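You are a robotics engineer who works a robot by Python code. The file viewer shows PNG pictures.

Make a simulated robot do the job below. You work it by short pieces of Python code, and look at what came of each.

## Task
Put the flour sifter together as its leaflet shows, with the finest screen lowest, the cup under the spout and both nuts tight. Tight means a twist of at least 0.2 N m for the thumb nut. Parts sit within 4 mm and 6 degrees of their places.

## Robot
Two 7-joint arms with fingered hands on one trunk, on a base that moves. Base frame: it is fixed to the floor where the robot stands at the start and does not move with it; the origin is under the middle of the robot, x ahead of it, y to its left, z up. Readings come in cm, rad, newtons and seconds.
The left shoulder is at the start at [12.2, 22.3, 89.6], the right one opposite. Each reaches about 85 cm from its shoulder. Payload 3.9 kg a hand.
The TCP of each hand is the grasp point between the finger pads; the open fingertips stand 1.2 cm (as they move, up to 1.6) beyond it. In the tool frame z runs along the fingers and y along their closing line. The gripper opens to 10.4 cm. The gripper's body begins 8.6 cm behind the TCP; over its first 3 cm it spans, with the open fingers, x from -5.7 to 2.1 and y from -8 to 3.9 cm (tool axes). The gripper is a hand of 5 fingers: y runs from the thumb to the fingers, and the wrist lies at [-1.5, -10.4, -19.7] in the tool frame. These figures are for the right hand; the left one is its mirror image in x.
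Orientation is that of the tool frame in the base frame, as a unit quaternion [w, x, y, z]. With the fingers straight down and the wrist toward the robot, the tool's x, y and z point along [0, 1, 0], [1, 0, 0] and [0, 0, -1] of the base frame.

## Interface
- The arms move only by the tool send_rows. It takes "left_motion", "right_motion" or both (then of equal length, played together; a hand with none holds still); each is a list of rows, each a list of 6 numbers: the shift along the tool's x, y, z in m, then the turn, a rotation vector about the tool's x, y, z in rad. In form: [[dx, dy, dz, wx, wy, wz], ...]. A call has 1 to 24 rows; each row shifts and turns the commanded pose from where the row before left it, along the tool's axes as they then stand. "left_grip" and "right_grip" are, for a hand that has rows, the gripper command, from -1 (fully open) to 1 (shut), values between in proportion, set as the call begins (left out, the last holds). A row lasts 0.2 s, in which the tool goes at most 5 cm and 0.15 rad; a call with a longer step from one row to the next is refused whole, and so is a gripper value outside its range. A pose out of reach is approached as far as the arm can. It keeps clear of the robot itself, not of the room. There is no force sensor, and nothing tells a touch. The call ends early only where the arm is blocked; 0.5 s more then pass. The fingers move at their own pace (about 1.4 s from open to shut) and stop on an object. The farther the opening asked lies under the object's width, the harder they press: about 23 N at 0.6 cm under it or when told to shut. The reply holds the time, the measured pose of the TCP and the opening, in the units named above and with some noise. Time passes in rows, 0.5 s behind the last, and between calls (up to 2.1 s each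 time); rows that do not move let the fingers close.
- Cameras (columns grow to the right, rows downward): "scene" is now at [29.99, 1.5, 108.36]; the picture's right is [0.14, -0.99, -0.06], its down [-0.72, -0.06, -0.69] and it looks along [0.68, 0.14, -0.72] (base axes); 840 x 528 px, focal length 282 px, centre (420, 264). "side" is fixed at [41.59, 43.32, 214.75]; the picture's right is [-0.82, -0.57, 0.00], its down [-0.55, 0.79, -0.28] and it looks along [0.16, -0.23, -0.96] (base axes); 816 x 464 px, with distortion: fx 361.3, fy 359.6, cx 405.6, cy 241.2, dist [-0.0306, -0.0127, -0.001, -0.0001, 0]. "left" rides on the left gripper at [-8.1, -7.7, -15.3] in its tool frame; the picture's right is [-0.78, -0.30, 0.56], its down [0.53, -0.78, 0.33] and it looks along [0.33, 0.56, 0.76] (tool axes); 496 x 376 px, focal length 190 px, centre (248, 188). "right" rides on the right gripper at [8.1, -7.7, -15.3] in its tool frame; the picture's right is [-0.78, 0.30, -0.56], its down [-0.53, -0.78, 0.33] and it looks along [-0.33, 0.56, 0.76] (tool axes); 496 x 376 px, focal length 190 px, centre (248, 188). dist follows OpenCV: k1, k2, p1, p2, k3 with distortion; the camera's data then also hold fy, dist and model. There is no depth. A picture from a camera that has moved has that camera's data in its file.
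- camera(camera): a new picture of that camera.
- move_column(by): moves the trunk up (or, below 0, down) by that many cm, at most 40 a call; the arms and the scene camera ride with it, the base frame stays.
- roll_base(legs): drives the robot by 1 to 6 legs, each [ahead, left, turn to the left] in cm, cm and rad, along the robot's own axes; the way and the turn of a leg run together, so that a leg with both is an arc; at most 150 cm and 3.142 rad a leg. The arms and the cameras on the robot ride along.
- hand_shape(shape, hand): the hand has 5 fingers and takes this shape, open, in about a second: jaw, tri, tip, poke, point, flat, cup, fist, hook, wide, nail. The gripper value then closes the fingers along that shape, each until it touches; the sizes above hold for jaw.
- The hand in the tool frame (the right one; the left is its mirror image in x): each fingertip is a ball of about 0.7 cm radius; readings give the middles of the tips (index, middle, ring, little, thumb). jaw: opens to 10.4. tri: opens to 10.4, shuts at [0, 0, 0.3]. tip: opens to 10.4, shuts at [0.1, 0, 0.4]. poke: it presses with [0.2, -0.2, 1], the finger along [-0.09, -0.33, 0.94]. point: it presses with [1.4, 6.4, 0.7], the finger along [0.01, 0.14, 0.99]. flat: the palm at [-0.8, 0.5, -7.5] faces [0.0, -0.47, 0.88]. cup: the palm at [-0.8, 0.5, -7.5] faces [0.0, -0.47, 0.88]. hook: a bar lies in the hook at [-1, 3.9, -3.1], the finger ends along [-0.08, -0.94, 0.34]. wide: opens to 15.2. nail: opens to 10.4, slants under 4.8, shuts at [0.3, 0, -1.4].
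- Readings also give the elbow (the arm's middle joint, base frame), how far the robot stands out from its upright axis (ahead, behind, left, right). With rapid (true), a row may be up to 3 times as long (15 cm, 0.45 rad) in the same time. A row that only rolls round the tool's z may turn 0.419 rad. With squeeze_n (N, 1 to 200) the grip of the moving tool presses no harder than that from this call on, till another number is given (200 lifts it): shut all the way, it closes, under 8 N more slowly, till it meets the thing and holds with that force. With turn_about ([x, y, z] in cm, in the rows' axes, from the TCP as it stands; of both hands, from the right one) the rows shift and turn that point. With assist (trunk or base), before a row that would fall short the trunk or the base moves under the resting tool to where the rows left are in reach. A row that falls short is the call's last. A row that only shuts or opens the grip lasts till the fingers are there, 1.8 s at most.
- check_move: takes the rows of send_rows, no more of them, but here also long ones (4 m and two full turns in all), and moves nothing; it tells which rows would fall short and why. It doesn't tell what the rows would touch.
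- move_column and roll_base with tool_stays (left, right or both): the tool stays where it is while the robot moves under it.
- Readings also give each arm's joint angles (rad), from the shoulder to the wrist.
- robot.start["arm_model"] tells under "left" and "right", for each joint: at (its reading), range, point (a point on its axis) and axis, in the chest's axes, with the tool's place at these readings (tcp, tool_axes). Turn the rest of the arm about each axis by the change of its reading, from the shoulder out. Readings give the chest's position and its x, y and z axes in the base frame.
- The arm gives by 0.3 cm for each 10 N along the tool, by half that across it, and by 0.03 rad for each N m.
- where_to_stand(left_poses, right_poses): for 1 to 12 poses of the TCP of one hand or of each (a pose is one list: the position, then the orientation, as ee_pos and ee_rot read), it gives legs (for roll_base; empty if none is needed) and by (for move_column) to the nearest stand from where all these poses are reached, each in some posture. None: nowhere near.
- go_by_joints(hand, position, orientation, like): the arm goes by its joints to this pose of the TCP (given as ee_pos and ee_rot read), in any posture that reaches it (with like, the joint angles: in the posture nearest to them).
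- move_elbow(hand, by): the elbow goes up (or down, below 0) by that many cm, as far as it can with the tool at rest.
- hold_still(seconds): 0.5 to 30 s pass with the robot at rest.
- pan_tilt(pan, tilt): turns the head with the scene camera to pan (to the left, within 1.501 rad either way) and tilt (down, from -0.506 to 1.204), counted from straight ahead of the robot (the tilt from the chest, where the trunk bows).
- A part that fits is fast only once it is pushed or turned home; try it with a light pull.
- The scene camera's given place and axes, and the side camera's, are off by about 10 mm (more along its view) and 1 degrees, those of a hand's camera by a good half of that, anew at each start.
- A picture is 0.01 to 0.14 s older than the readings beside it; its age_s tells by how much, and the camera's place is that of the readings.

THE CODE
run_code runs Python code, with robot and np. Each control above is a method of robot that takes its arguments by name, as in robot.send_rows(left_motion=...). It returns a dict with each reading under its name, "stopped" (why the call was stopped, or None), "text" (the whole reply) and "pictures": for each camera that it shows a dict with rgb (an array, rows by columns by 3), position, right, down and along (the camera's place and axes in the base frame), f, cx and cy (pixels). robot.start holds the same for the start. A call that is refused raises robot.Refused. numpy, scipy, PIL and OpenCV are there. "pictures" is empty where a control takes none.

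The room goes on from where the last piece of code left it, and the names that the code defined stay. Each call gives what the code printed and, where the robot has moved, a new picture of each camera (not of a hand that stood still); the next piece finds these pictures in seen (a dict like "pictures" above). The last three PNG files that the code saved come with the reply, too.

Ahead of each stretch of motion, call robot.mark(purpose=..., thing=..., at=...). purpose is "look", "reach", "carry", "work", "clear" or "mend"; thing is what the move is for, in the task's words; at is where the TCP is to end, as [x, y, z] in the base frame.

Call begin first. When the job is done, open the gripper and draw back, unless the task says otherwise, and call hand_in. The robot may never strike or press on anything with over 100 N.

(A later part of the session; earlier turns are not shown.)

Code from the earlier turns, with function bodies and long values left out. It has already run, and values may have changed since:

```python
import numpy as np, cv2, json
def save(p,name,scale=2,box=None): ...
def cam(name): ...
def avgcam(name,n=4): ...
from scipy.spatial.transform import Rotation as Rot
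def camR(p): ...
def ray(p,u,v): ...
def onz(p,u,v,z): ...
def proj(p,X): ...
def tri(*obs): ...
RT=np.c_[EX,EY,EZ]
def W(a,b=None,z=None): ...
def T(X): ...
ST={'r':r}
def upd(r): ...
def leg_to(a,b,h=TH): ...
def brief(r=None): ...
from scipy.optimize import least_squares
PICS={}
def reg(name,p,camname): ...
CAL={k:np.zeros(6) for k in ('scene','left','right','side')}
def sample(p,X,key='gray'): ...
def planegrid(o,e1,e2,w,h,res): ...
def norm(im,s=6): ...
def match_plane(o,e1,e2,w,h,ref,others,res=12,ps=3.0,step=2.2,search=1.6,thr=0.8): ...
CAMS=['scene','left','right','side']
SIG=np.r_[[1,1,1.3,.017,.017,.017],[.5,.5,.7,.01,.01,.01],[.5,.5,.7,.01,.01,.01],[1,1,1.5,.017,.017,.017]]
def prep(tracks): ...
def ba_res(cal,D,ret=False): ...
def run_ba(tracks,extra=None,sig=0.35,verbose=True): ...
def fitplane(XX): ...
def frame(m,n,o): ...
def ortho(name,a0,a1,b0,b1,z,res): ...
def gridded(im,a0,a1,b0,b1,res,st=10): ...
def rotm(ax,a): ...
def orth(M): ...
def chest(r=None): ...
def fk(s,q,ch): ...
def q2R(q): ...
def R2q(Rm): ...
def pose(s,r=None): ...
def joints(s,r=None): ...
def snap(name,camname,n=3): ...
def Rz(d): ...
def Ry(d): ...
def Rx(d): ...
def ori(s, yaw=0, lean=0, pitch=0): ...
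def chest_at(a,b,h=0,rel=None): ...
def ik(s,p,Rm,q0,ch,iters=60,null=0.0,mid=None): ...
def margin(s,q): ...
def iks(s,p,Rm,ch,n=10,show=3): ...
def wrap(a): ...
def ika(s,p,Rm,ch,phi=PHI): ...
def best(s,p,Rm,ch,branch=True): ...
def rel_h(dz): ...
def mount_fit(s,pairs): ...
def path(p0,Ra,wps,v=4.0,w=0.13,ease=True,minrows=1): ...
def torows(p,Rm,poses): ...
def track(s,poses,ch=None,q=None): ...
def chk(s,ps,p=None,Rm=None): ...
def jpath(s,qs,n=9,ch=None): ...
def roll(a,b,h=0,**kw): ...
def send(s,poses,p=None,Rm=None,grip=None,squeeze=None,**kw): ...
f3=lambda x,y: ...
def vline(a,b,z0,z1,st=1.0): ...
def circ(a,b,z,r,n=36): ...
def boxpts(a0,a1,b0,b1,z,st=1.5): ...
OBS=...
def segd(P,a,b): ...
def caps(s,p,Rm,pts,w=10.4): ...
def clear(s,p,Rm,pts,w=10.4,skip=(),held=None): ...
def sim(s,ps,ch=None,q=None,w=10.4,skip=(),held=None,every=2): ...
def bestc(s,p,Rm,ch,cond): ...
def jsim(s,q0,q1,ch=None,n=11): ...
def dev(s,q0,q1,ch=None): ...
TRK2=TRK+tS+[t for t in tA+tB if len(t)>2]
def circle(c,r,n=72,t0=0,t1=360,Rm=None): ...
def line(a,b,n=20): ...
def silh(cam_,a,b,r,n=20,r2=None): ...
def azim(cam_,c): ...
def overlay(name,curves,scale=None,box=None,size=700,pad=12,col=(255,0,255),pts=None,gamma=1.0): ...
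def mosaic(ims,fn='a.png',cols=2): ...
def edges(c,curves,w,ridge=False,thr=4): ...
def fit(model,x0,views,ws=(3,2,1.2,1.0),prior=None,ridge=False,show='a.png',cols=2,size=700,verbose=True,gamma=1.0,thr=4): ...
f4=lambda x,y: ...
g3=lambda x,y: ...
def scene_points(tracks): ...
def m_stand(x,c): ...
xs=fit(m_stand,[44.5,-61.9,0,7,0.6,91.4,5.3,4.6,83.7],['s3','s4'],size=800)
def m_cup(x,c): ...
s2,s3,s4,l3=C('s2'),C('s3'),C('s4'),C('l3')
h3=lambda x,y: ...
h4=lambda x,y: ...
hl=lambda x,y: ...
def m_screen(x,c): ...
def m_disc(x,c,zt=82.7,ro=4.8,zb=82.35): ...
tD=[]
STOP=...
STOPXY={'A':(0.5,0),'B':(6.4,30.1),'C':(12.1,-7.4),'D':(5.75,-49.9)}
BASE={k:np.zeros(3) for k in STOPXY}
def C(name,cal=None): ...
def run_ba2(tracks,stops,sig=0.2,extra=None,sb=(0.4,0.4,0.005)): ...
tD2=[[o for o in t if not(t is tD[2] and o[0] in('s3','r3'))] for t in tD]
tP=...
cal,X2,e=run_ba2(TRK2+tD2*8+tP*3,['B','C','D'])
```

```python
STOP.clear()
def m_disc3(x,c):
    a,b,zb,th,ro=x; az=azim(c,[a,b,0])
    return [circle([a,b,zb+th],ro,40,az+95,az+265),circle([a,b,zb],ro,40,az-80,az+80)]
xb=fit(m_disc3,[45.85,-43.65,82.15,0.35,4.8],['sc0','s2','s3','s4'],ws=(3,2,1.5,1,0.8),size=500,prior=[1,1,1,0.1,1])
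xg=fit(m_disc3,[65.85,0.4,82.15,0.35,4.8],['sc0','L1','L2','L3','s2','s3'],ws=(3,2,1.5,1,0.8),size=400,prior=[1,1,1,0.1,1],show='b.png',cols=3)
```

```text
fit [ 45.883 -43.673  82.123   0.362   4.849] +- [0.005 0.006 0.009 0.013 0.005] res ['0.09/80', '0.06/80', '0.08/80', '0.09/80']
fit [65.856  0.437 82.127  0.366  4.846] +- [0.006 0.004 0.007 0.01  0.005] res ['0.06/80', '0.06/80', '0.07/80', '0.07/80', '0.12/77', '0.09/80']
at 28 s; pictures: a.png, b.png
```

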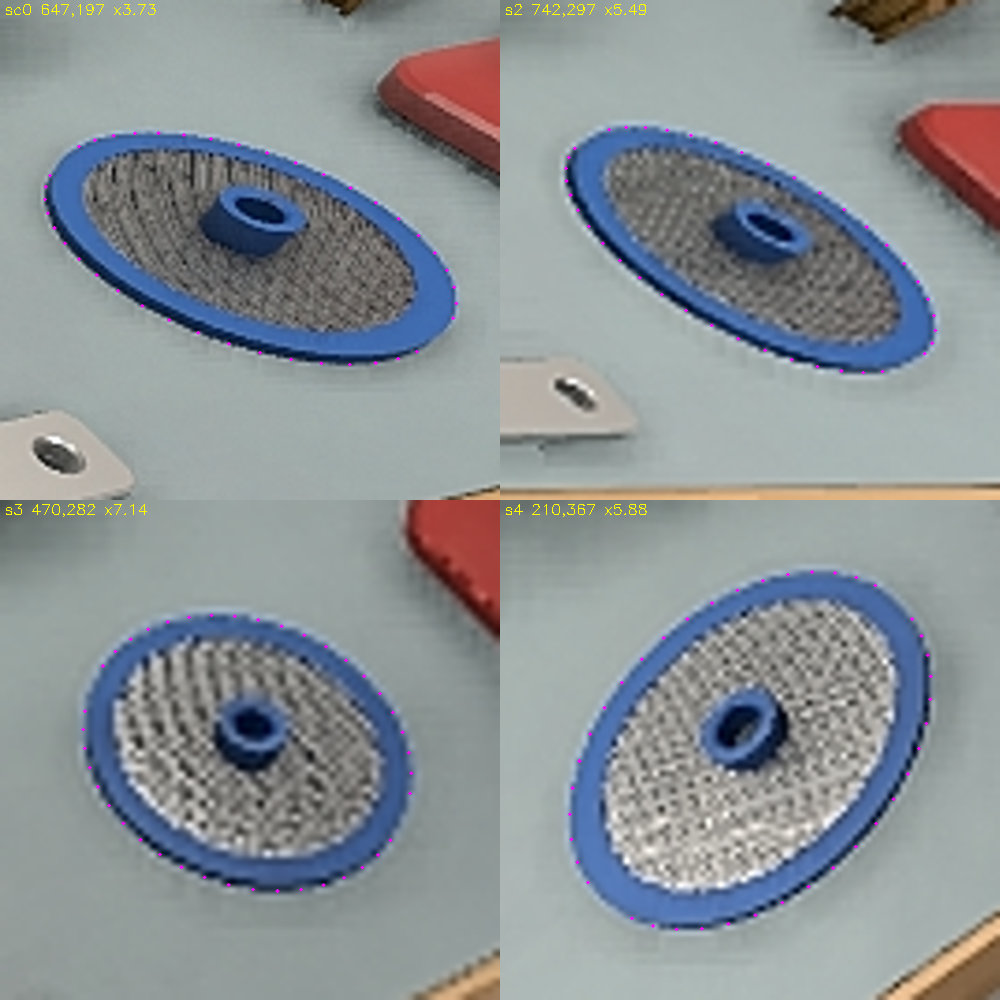

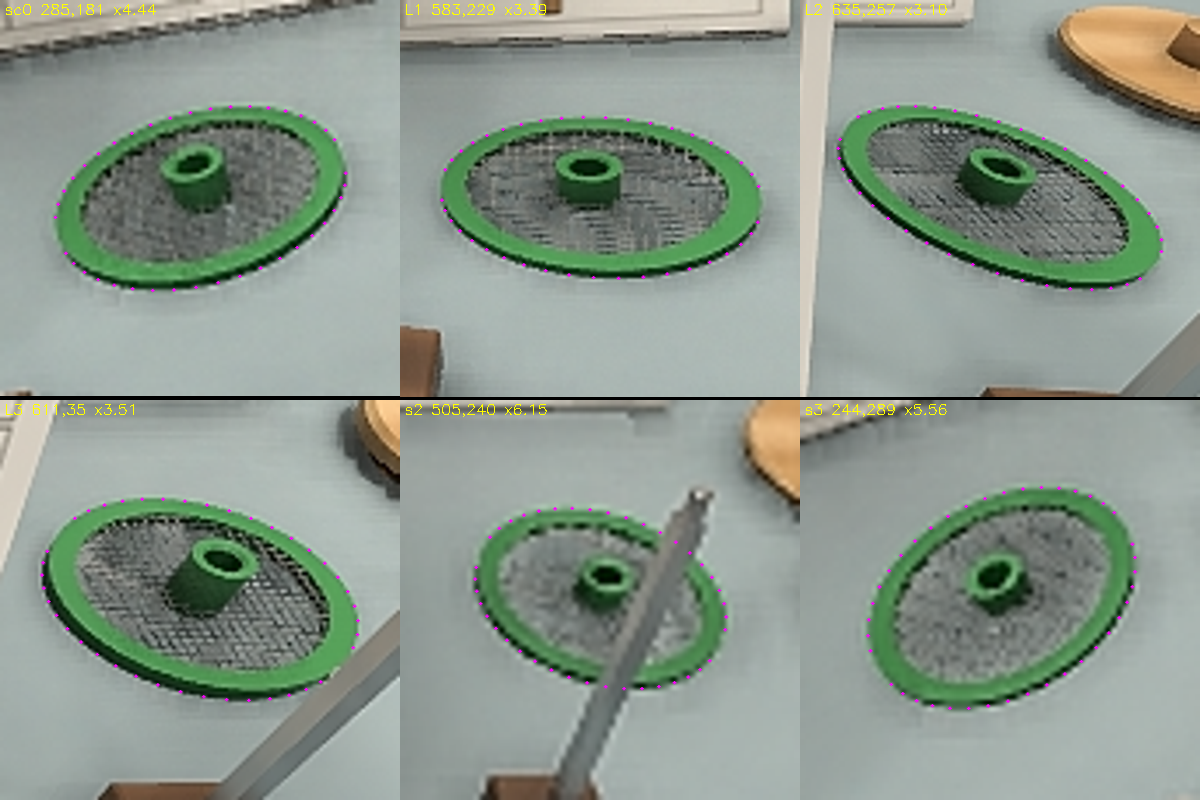

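```python
ZT=82.12
def m_cup(x,c):
    a,b,zt,ro=x; az=azim(c,[a,b,0])
    return [circle([a,b,zt],ro,30,az+90,az+270),circle([a,b,ZT],ro,30,az-40,az+70)]+silh(c,[a,b,zt-0.5],[a,b,ZT+0.5],ro,12)
xc=fit(m_cup,[74.65,-70.8,87.1,4.0],['s2','s3','s4'],show='a.png',size=500,ws=(2,1.5,1.2,1,1),cols=3)
def m_plate(x,c):
    a,b,yaw,z,ha,hb=x; u=Rz(yaw)@[0,1,0]; v=Rz(yaw)@[1,0,0]; o=np.array([a,b,z]); ob=np.array([a,b,ZT])
    return [line(o+ha*v-5*u,o+ha*v+5*u),line(o-hb*u-4*v,o-hb*u-1*v),line(ob-ha*v-6*u,ob-ha*v+6*u),line(ob+hb*u-4*v,ob+hb*u+4*v)]
xp=fit(m_plate,[44.55,-61.95,0,83.3,6.5,8.6],['s3','s4'],show='b.png',prior=[.03,.03,.3,1,1,1],ws=(3,2,1.5,1))
def tips(s='left',r=None):
    r=r or ST['r']; p,Rm=pose(s,r); return p+np.array(r[s+'_fingertips'])@Rm.T
def ball(c,P,r=0.7,n=24):
    d=P-c['position']; d/=np.linalg.norm(d); e1=np.cross(d,[0,0,1.]); e1/=np.linalg.norm(e1); return circle(P,r,n,Rm=np.c_[e1,np.cross(d,e1),d])
tp=tips()
mosaic([overlay('l4',[ball(C('l4'),P) for P in tp]),overlay('s4',[ball(C('s4'),P) for P in tp])],'c.png')
```

```text
fit [ 75.224 -71.018  86.705   3.959] +- [0.016 0.018 0.018 0.011] res ['0.22/84', '0.23/81', '0.23/83']
fit [ 44.608 -61.918  -0.132  83.321   6.385   8.847] +- [0.013 0.011 0.127 0.031 0.014 0.011] res ['0.21/66', '0.06/80']
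at 28 s; pictures: a.png, b.png, c.png
```

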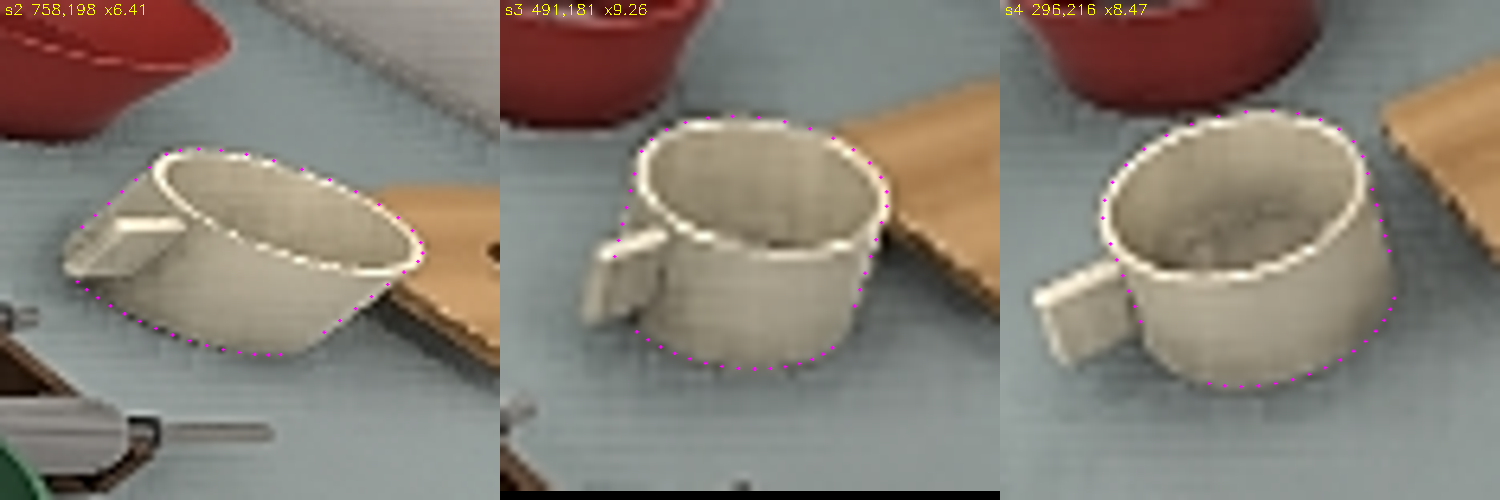

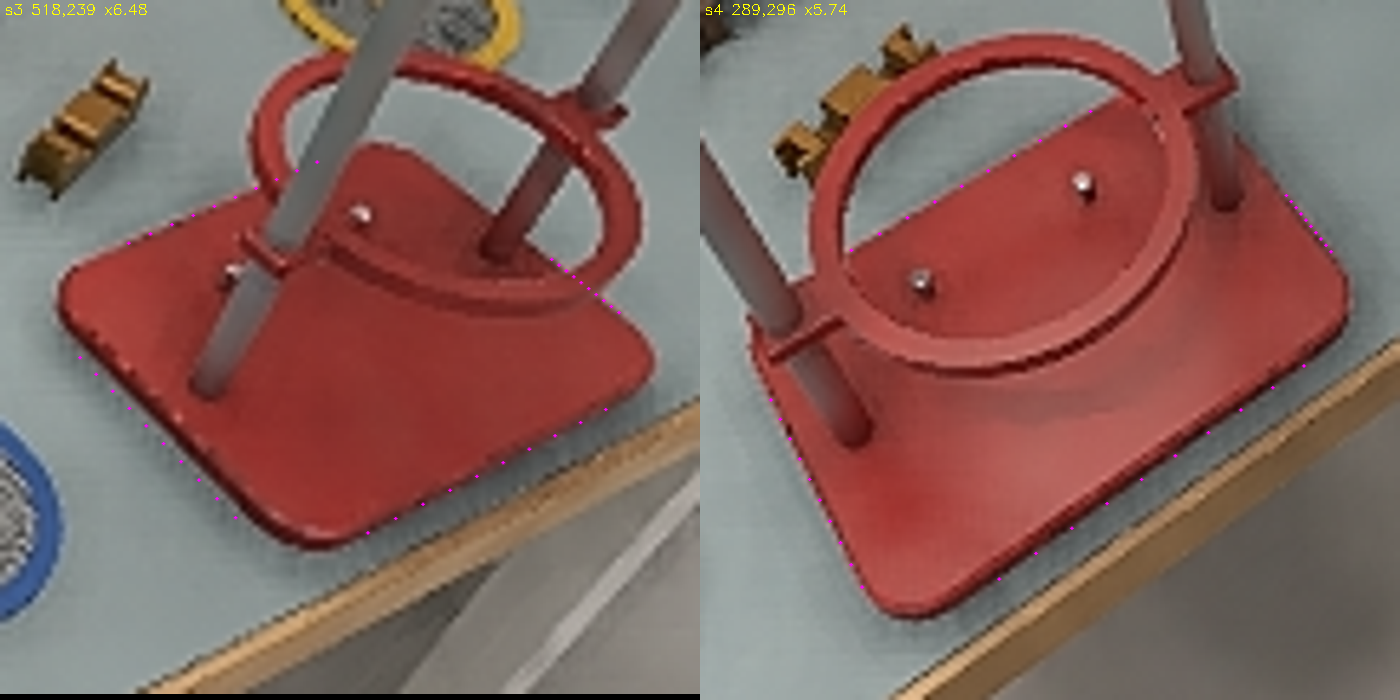

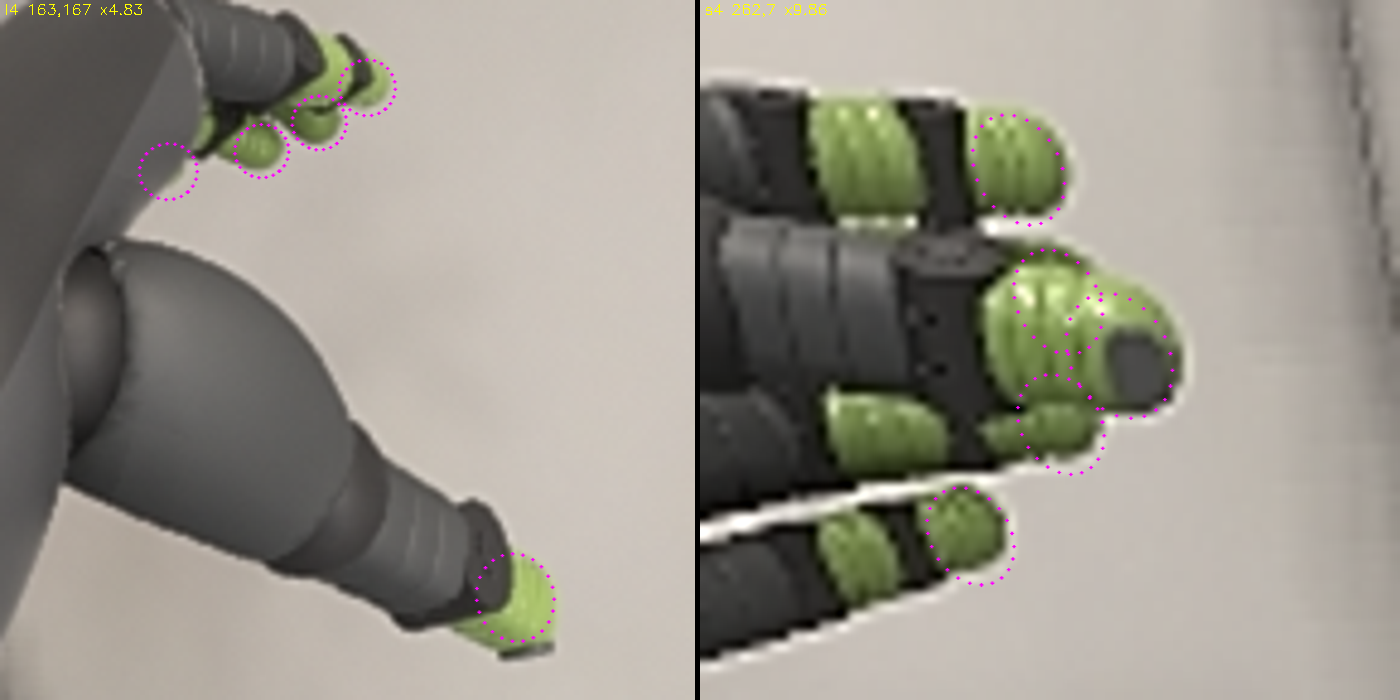

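```python
def gv(w,full=10.4): return float(np.clip(1-2*w/full,-1,1))
OBS['rodL']=(vline(44.55,-54.95,84,106.5),0.6); OBS['rodR']=(vline(44.55,-68.95,84,106.5),0.6); OBS['sring']=(circ(44.55,-61.95,91,5.4,60),0.45)
Rg=ori('left',0,32); Pg=np.array([74.8,-70.85+5.5,ZT+3.1]); Ppre=Pg-6*Rg[:,2]
qa=joints('left'); qb=np.array([2.1,0.92,-2.05,1.5,-1.9,0.55,-1.2])
wp=jpath('left',[qa,qb],4)+[(Ppre,Rg)]
p,Rm=pose('left'); ps=path(p,Rm,wp)
sim('left',ps,w=4); t=chk('left',ps); print(t)
if 'every row' in t:
    robot.mark(purpose="reach",thing="cup",at=W(Pg).tolist())
    send('left',ps,grip=gv(4)); brief(); print(Ppre)
    snap('l5','left',3); snap('s5','scene',3)
    mosaic([overlay('l5',[circle([75,-70.9,86.9],4),circle([75,-70.9,ZT],4),line([74.7,-66.8,86.2],[74.7,-64.4,86.2],6)],size=900)])
```

```text
0 [ 71. -75. 126.] [ 2.27  0.81 -2.22  1.46 -1.84 -0.02 -0.95]  el [ 51. -27. 128.] 18.1 index-wallR
2 [ 74. -73. 120.] [ 2.08  0.9  -1.95  1.48 -1.85  0.32 -1.17]  el [ 52. -26. 124.] 19.4 upper-grodL
4 [ 76. -69. 114.] [ 1.97  0.95 -1.84  1.49 -1.92  0.58 -1.26]  el [ 52. -25. 122.] 17.1 upper-grodL
6 [ 77. -66. 107.] [ 1.86  1.   -1.78  1.53 -2.    0.68 -1.33]  el [ 52. -24. 119.] 14.4 upper-grodL
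8 [ 76. -64. 100.] [ 1.72  1.03 -1.75  1.56 -2.11  0.7  -1.38]  el [ 52. -23. 117.] 11.2 fore-grodR
10 [ 75. -62.  92.] [ 1.57  1.02 -1.73  1.58 -2.26  0.73 -1.37]  el [ 52. -23. 114.] 5.3 ring-rollers
11 [ 75. -62.  90.] [ 1.53  1.01 -1.71  1.58 -2.3   0.74 -1.37]  el [ 52. -23. 113.] 3.9 ring-rollers
every row is in reach
t 31.5 robot a,b [  5.745 -49.944] h -0.328 trunk [-26.9, 12.3] out [66.5, 38.4, 55.8, 40.4] head [-0.002, 0.749]
  left T [ 75.005 -62.203  90.2  ] w 4.02 jaw q [1.812, 0.958, -2.14, 1.581, -2.297, 0.593, -1.159] elbowT [ 52.5   -25.139 118.02 ]
  right T [-15.034 -71.14   34.6  ] w 10.37 jaw q [-0.23, 0.374, -0.644, 0.744, 0.438, -0.475, 0.572] elbowT [-17.464 -73.916  85.21 ]
[ 74.8   -62.17   90.308]
at 32 s; pictures: scene, left, side, a.png
```

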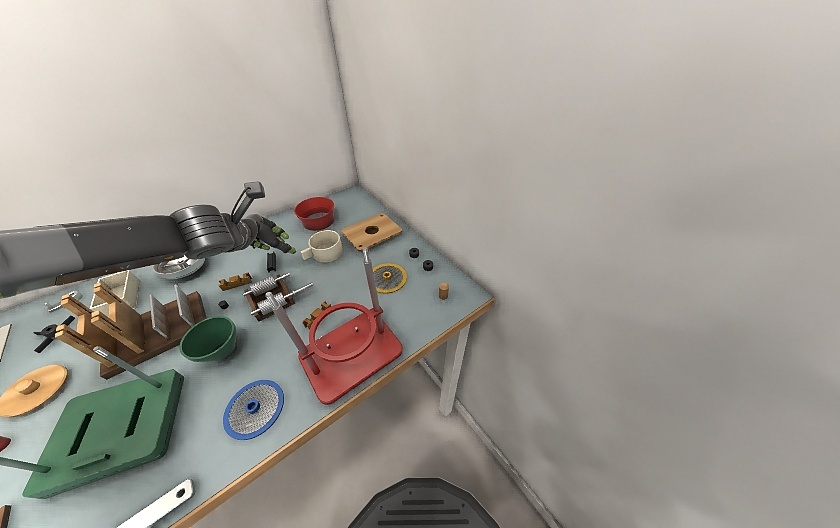

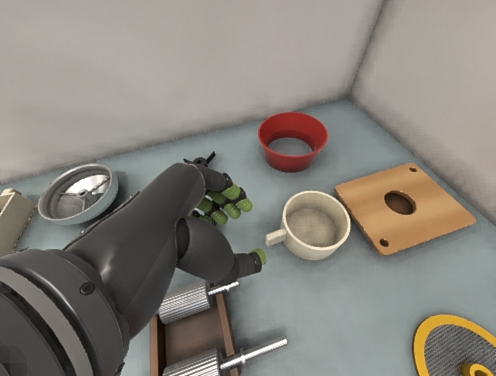

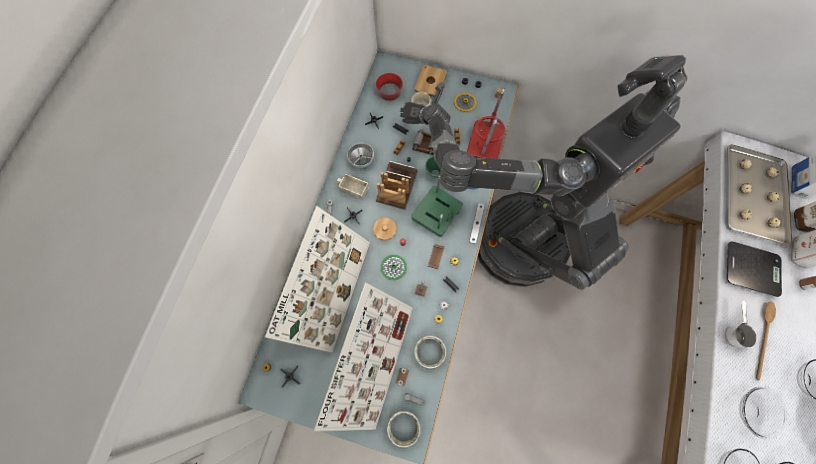

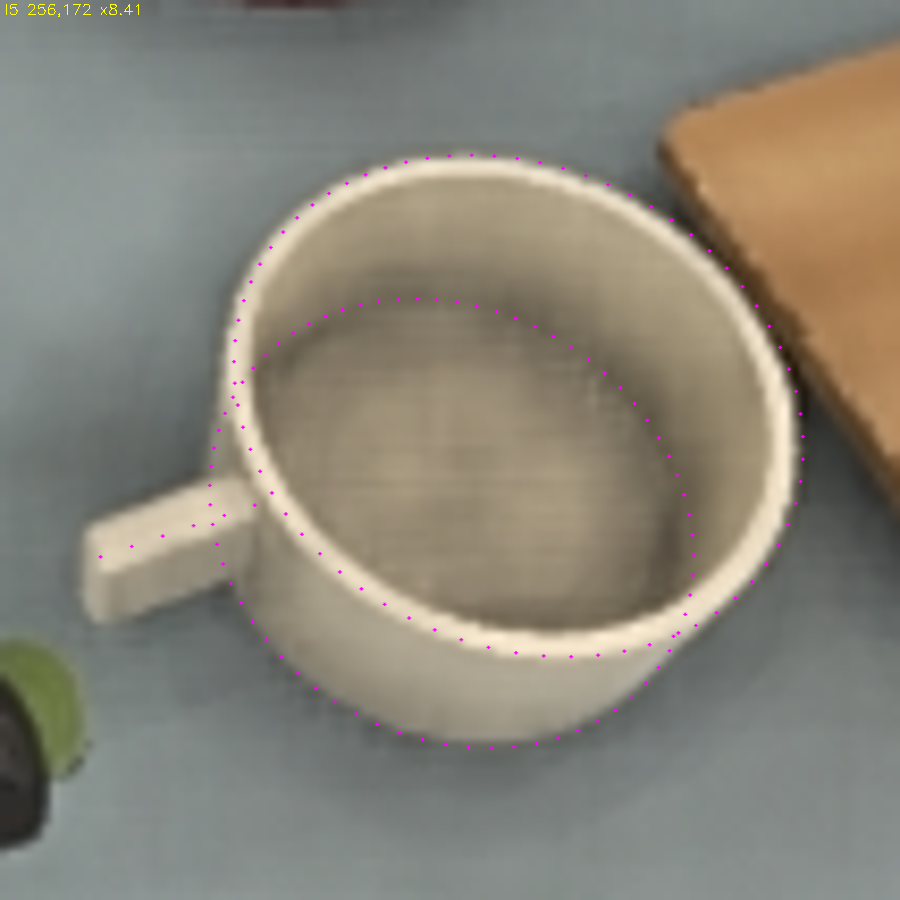

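```python
def m_cup(x,c):
    a,b,zt,ro,ri,yaw,hz,hl_,hw=x; az=azim(c,[a,b,0]); u=Rz(yaw)@[0,1,0]; v=Rz(yaw)@[1,0,0]; o=np.array([a,b,hz])
    out=[circle([a,b,zt],ro,40,az+80,az+280),circle([a,b,zt],ri,40,az-70,az+70),circle([a,b,ZT],ro,30,az-30,az+55)]
    if c['cam']=='left': out+=[line(o+4.5*u+hw*v,o+6.2*u+hw*v,12),line(o+4.5*u-hw*v,o+6.2*u-hw*v,12),line(o+hl_*u-0.25*v,o+hl_*u+0.25*v,4)]
    return out
xc=fit(m_cup,[75.03,-70.8,86.9,4.0,3.7,0,86.1,6.5,0.4],['l5','s4'],ws=(1.5,1.2,1,1),prior=[1,1,1,1,1,5,.1,1,1])
```

```text
fit [ 75.081 -70.883  86.786   3.985   3.726   2.112  86.115   6.558   0.375] +- [0.009 0.008 0.022 0.009 0.008 0.342 0.092 0.027 0.008] res ['0.11/138', '0.18/110']
at 32 s; pictures: a.png
```

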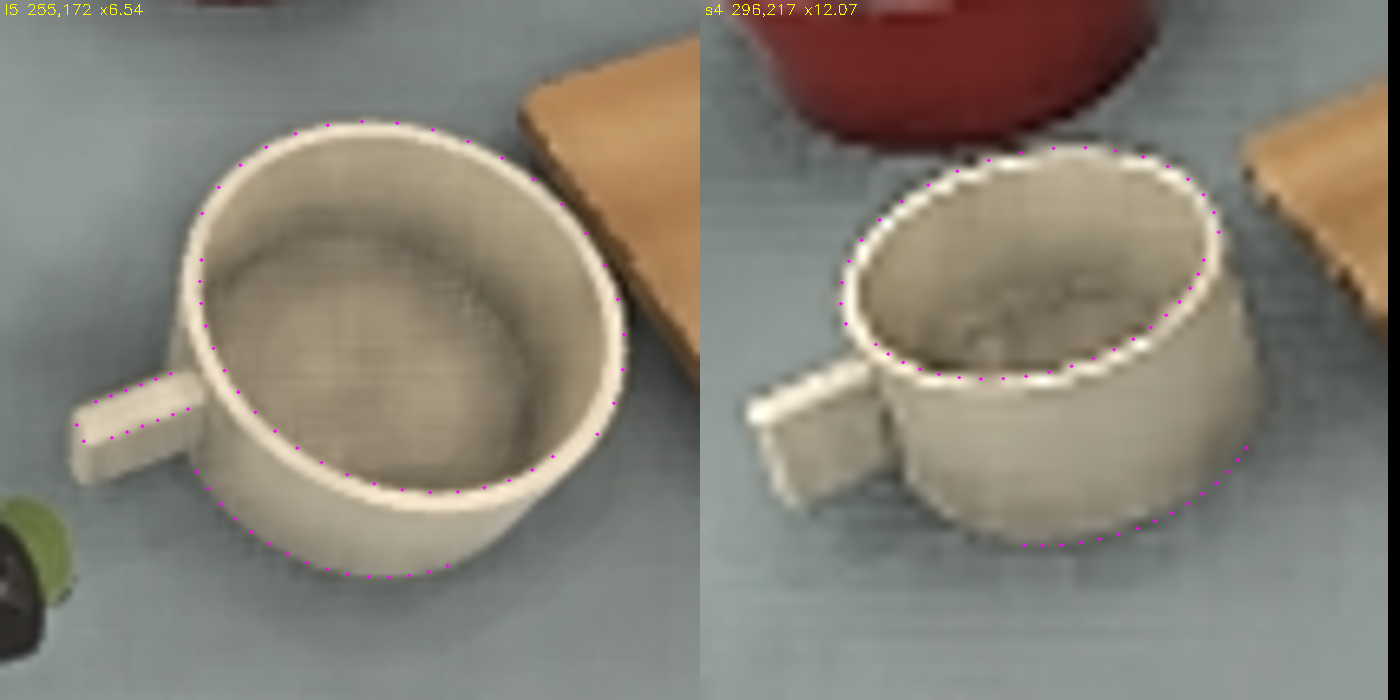

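```python
def move(wps,grip=None,squeeze=None,s='left',hold=0,**kw):
    p,Rm=pose(s); ps=path(p,Rm,wps,**kw); ps+= [ps[-1]]*hold; return send(s,ps,p,Rm,grip=grip,squeeze=squeeze)
def grip(g,squeeze=None,s='left',n=1):
    a={s+'_motion':[[0,0,0,0,0,0]]*n,s+'_grip':float(g)}
    if squeeze: a['squeeze_n']=squeeze
    r=upd(robot.send_rows(**a)); print('width',r[s+'_width'],r[s+'_fingertips']); return r
def here(s='left'):
    p,Rm=pose(s); print('t',ST['r']['time'],'TCP',p,'w',ST['r'][s+'_width'],'q',joints(s).round(2),'el',T(ST['r'][s+'_elbow']).round(0)); return p,Rm
Rg=ori('left',0.5,32); Pg=np.array([75.0,-70.88+5.5,ZT+3.1])
move([(Pg,Rg)],v=2.0); here()
grip(-0.0+1.0); here()
CUPG=pose('left')
robot.mark(purpose="carry",thing="cup",at=W(39.05,-61.95,86.5).tolist())
move([(Pg+[0,0,6],Rg)],v=2.0); here()
snap('l6','left',3); snap('s6','scene',3)
```

```text
t 32.9 TCP [ 74.752 -65.28   85.34 ] w 4.02 q [ 1.66  0.84 -2.09  1.47 -2.43  0.58 -1.02] el [ 54. -29. 115.]
width 0.3 [[-0.59, 0.71, 0.41], [1.08, 0.82, 0.36], [2.66, 0.11, 0.09], [4.23, 0.42, -1.21], [0.02, -1.0, 0.26]]
t 34.8 TCP [ 74.764 -65.273  85.32 ] w 0.3 q [ 1.66  0.85 -2.09  1.47 -2.43  0.58 -1.02] el [ 54. -29. 115.]
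t 36.1 TCP [ 74.967 -65.33   91.35 ] w 0.08 q [ 1.8   0.88 -2.09  1.53 -2.25  0.64 -1.17] el [ 53. -28. 118.]
at 36 s; pictures: scene, left, side
```

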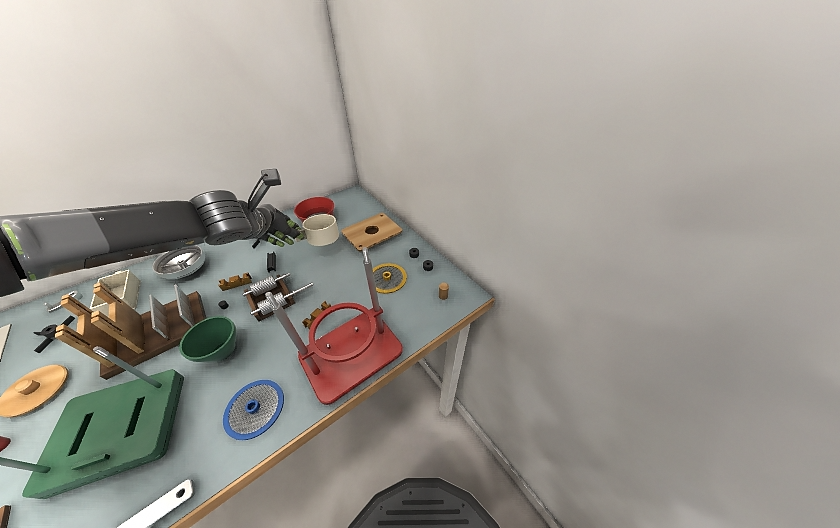

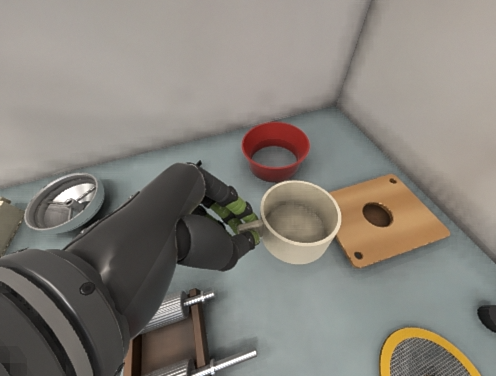

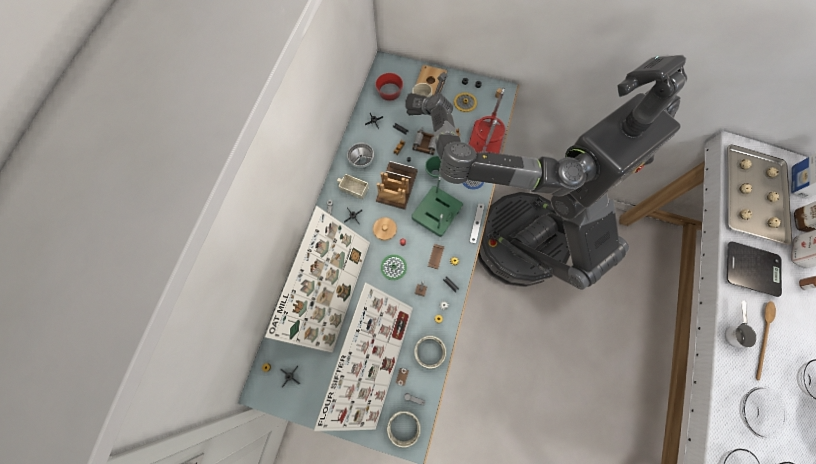

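```python
print(ST['r']['left_fingertips'])
def tilt(tx,ty): return Rot.from_rotvec(np.radians([tx,ty,0])).as_matrix()
def azim_l(c,o,Rm): d=Rm.T@(c['position']-o); return np.degrees(np.arctan2(d[1],d[0]))
def m_cupt(x,c):
    o=x[:3]; Rm=tilt(*x[3:5]); H=4.67; top=o+Rm[:,2]*H; az=azim_l(c,o,Rm)
    return [circle(top,3.985,40,az+80,az+280,Rm),circle(top,3.72,40,az-70,az+70,Rm),circle(o,3.985,30,az-30,az+55,Rm)]
l6,s6=C('l6'),C('s6')
t_,_=tri((l6,301,214),(s6,321,222)); print(t_)
x=fit(m_cupt,np.r_[t_-[0,0,4.67],0,0],['l6','s6'],ws=(5,4,3,2,1.2,1),prior=[2,2,2,20,20])
save(PICS['l6'],'b.png',8,(190,160,350,290))
```

```text
[[-0.58, 0.81, 0.5], [1.14, 0.74, 0.37], [2.68, 0.11, 0.13], [4.23, 0.42, -1.21], [-0.08, -0.93, 0.19]]
[ 74.75 -71.24  92.35]
fit [ 74.794 -70.839  87.755   3.356   5.749] +- [0.009 0.014 0.013 0.156 0.118] res ['0.11/110', '0.22/110']
at 36 s; pictures: a.png, b.png
```

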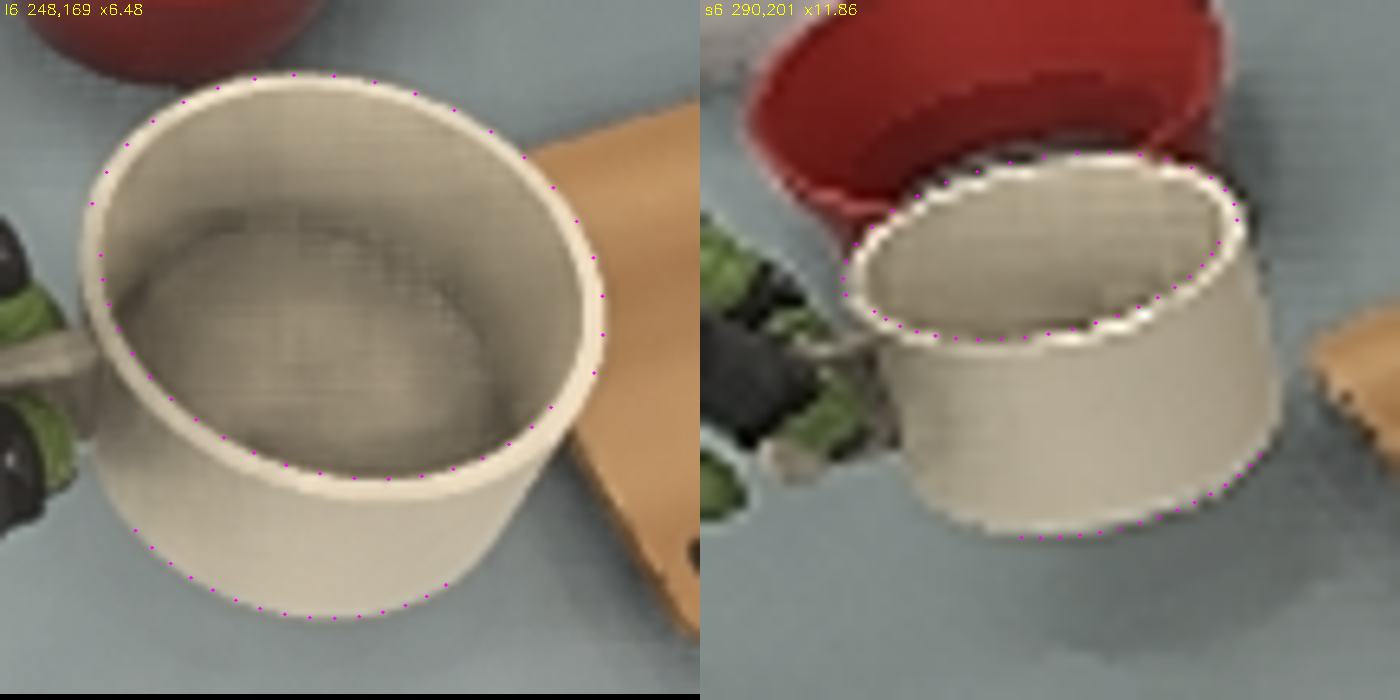

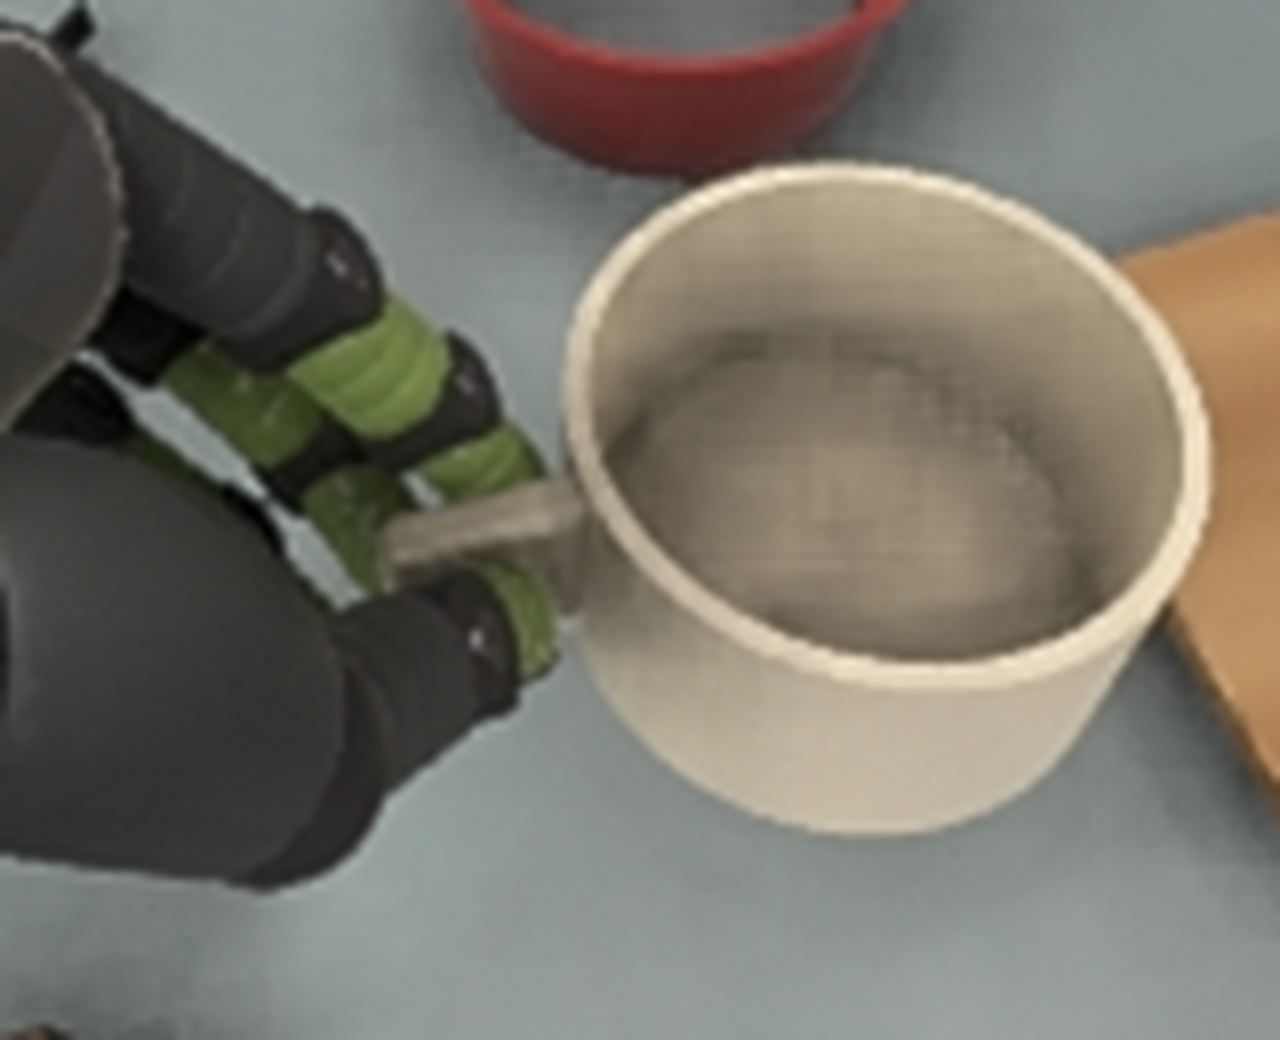

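```python
p,Rm=pose('left'); held=(Rm.T@(x[:3]+[0,0,2]-p),Rm.T@(x[:3]+[0,0,2.6]-p),4.6)
ps=path(p,Rm,[((73,-65,101),ori('left',5,32)),((62,-65,113.5),ori('left',25,32)),((44,-66,115),ori('left',60,32)),((30,-63,107),ori('left',85,32)),((27.5,-62,92),ori('left',90,32)),((28,-62,88),None)])
sim('left',ps,w=1,held=held); print(len(ps)); t=chk('left',ps); print(t)
```

```text
0 [ 75. -65.  94.] [ 1.76  0.91 -1.96  1.55 -2.22  0.74 -1.24]  el [ 53. -27. 118.] 6.2 little-rollers
2 [ 73. -65. 101.] [ 1.82  0.95 -1.8   1.66 -2.16  0.98 -1.28]  el [ 53. -25. 119.] 12.7 held-rollers
4 [ 69. -65. 108.] [ 1.94  0.91 -1.72  1.79 -2.13  1.31 -1.1 ]  el [ 53. -26. 122.] 14.5 fore-rodL
6 [ 63. -65. 113.] [ 2.1   0.81 -1.73  1.91 -2.03  1.59 -0.85]  el [ 52. -28. 126.] 15.2 wrist-rodL
8 [ 56. -65. 114.] [ 2.3   0.6  -1.88  1.98 -1.8   1.76 -0.43]  el [ 49. -33. 133.] 10.9 held-rodR
10 [ 48. -66. 115.] [ 2.51  0.3  -2.01  1.96 -1.42  1.79 -0.05]  el [ 43. -39. 139.] 5.3 held-rodR
12 [ 41. -66. 115.] [ 2.61  0.07 -2.01  1.89 -1.08  1.81  0.23]  el [ 36. -44. 142.] 1.4 held-rodR
14 [ 33. -64. 111.] [ 2.59 -0.1  -1.95  1.91 -0.83  1.81  0.58]  el [ 33. -49. 142.] 2.1 held-rodR
16 [ 29. -63. 105.] [ 2.46 -0.21 -1.93  1.91 -0.74  1.76  0.87]  el [ 33. -53. 138.] 5.9 held-rodR
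18 [ 28. -62.  98.] [ 2.21 -0.29 -1.97  1.93 -0.86  1.69  1.09]  el [ 35. -58. 132.] 2.7 held-sring
20 [ 28. -62.  90.] [ 1.89 -0.31 -2.05  1.87 -1.07  1.7   1.25]  el [ 38. -61. 123.] 1.3 held-sring
21 [ 28. -62.  88.] [ 1.81 -0.29 -2.07  1.85 -1.13  1.73  1.26]  el [ 39. -61. 120.] 1.9 held-sring
22
every row is in reach
at 36 s; pictures: scene, side
```

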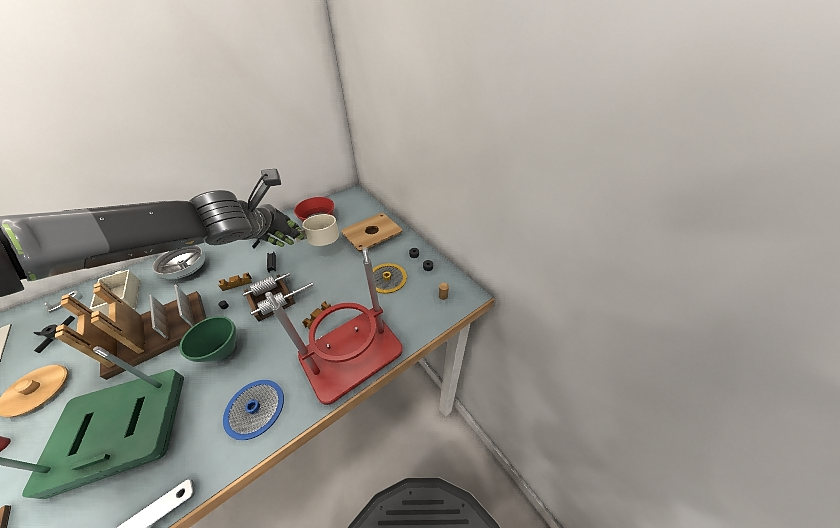

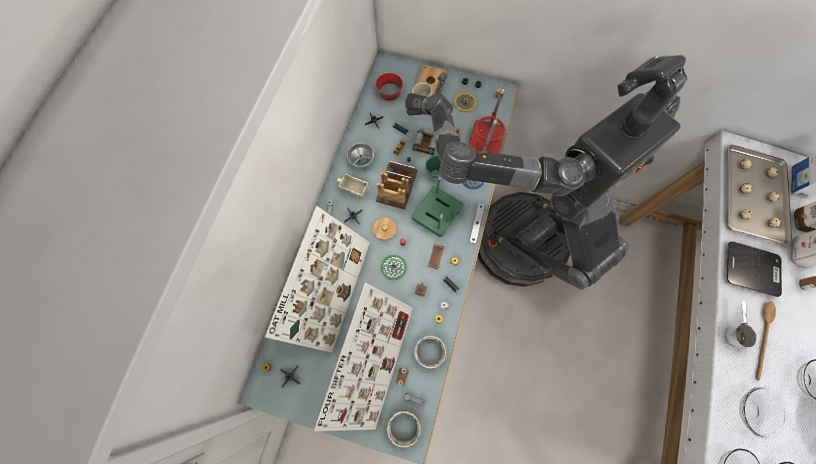

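```python
ps=path(p,Rm,[((73,-65,101),ori('left',5,32)),((62,-64,115),ori('left',25,32)),((44,-64,117.5),ori('left',60,32)),((29.5,-62.5,110),ori('left',85,32)),((27,-62,96),ori('left',90,32)),((27.5,-62,88),None)])
sim('left',ps,w=1,held=held,every=3); t=chk('left',ps); print(len(ps),t)
if 'every row' in t:
    send('left',ps); here(); snap('l7','left',3); snap('s7','scene',3)
```

```text
0 [ 75. -65.  94.] [ 1.76  0.91 -1.96  1.55 -2.23  0.74 -1.24]  el [ 53. -27. 118.] 6.2 little-rollers
3 [ 71. -65. 105.] [ 1.87  0.94 -1.75  1.72 -2.15  1.14 -1.21]  el [ 53. -25. 120.] 13.9 fore-rodL
6 [ 64. -64. 114.] [ 2.11  0.85 -1.71  1.9  -2.02  1.58 -0.92]  el [ 52. -27. 126.] 16.3 wrist-rodL
9 [ 54. -64. 117.] [ 2.44  0.54 -1.93  1.99 -1.63  1.79 -0.33]  el [ 47. -33. 136.] 10.0 held-rodR
12 [ 42. -64. 117.] [ 2.67  0.15 -2.    1.92 -1.09  1.84  0.15]  el [ 37. -41. 143.] 4.6 held-rodR
15 [ 31. -63. 112.] [ 2.62 -0.12 -1.9   1.9  -0.72  1.84  0.67]  el [ 32. -49. 142.] 5.3 held-rodR
18 [ 27. -62. 102.] [ 2.34 -0.27 -1.92  1.93 -0.76  1.71  1.02]  el [ 34. -56. 135.] 6.0 held-sring
21 [ 27. -62.  90.] [ 1.89 -0.31 -2.05  1.87 -1.07  1.71  1.26]  el [ 38. -61. 123.] 1.7 held-sring
22 [ 28. -62.  88.] [ 1.81 -0.3  -2.06  1.85 -1.13  1.73  1.28]  el [ 39. -61. 120.] 2.3 held-sring
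23 every row is in reach
t 41.6 TCP [ 27.514 -62.156  88.18 ] w 0.16 q [ 1.56 -0.19 -1.89  1.87 -1.28  2.    1.39] el [ 42. -59. 113.]
at 42 s; pictures: scene, left, side
```

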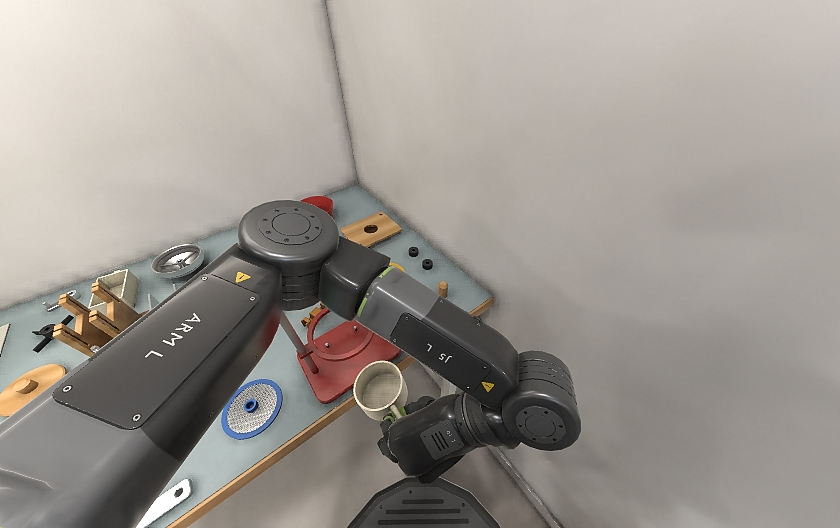

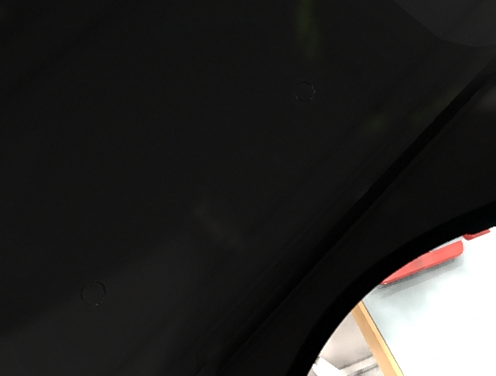

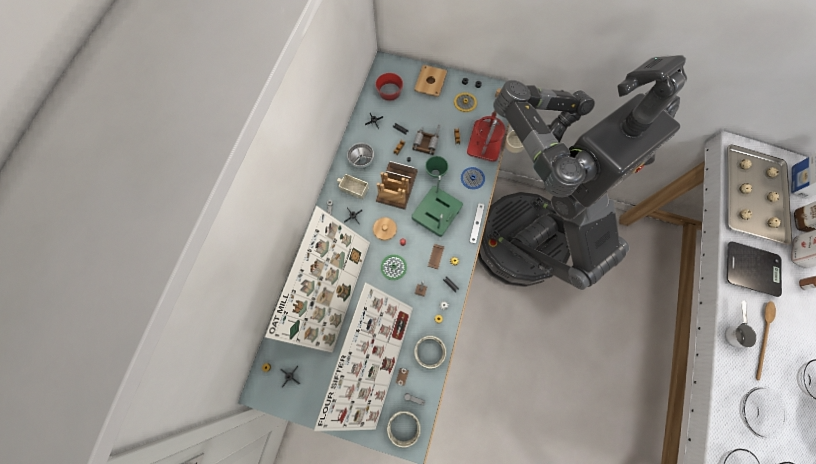

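```python
r=upd(robot.move_elbow(hand='left',by=14)); here(); print(r['text'][:200])
snap('l8','left',3); snap('s8','scene',4)
xs2=fit(m_stand,xs,['s8'],prior=[1,1,2,.01,.01,.01,.01,.01,.01],ws=(2,1.2,1))
save(PICS['s8'],'b.png',6,(280,290,470,470))
```

```text
t 42.9 TCP [ 27.476 -62.08   88.15 ] w 0.16 q [ 1.95 -0.36 -2.12  1.87 -1.03  1.6   1.21] el [ 37. -62. 124.]
time: 42.9
left_ee_pos: [45.66, -50.24, 88.15]
left_ee_rot: [0.271, -0.153, 0.949, 0.046]
left_width: 0.16
left_shape: jaw
left_fingertips: [[-0.62, 0.7, 0.46], [0.88, 0.69, 0.43], [2.68, 0.11, 0.13],
fit [ 44.555 -61.924  -1.032   6.988   0.59   91.307   5.782   5.004  83.7  ] +- [0.015 0.009 0.404 0.007 0.005 0.01  0.008 0.009 0.01 ] res ['0.09/159']
at 43 s; pictures: scene, side, a.png, b.png
```

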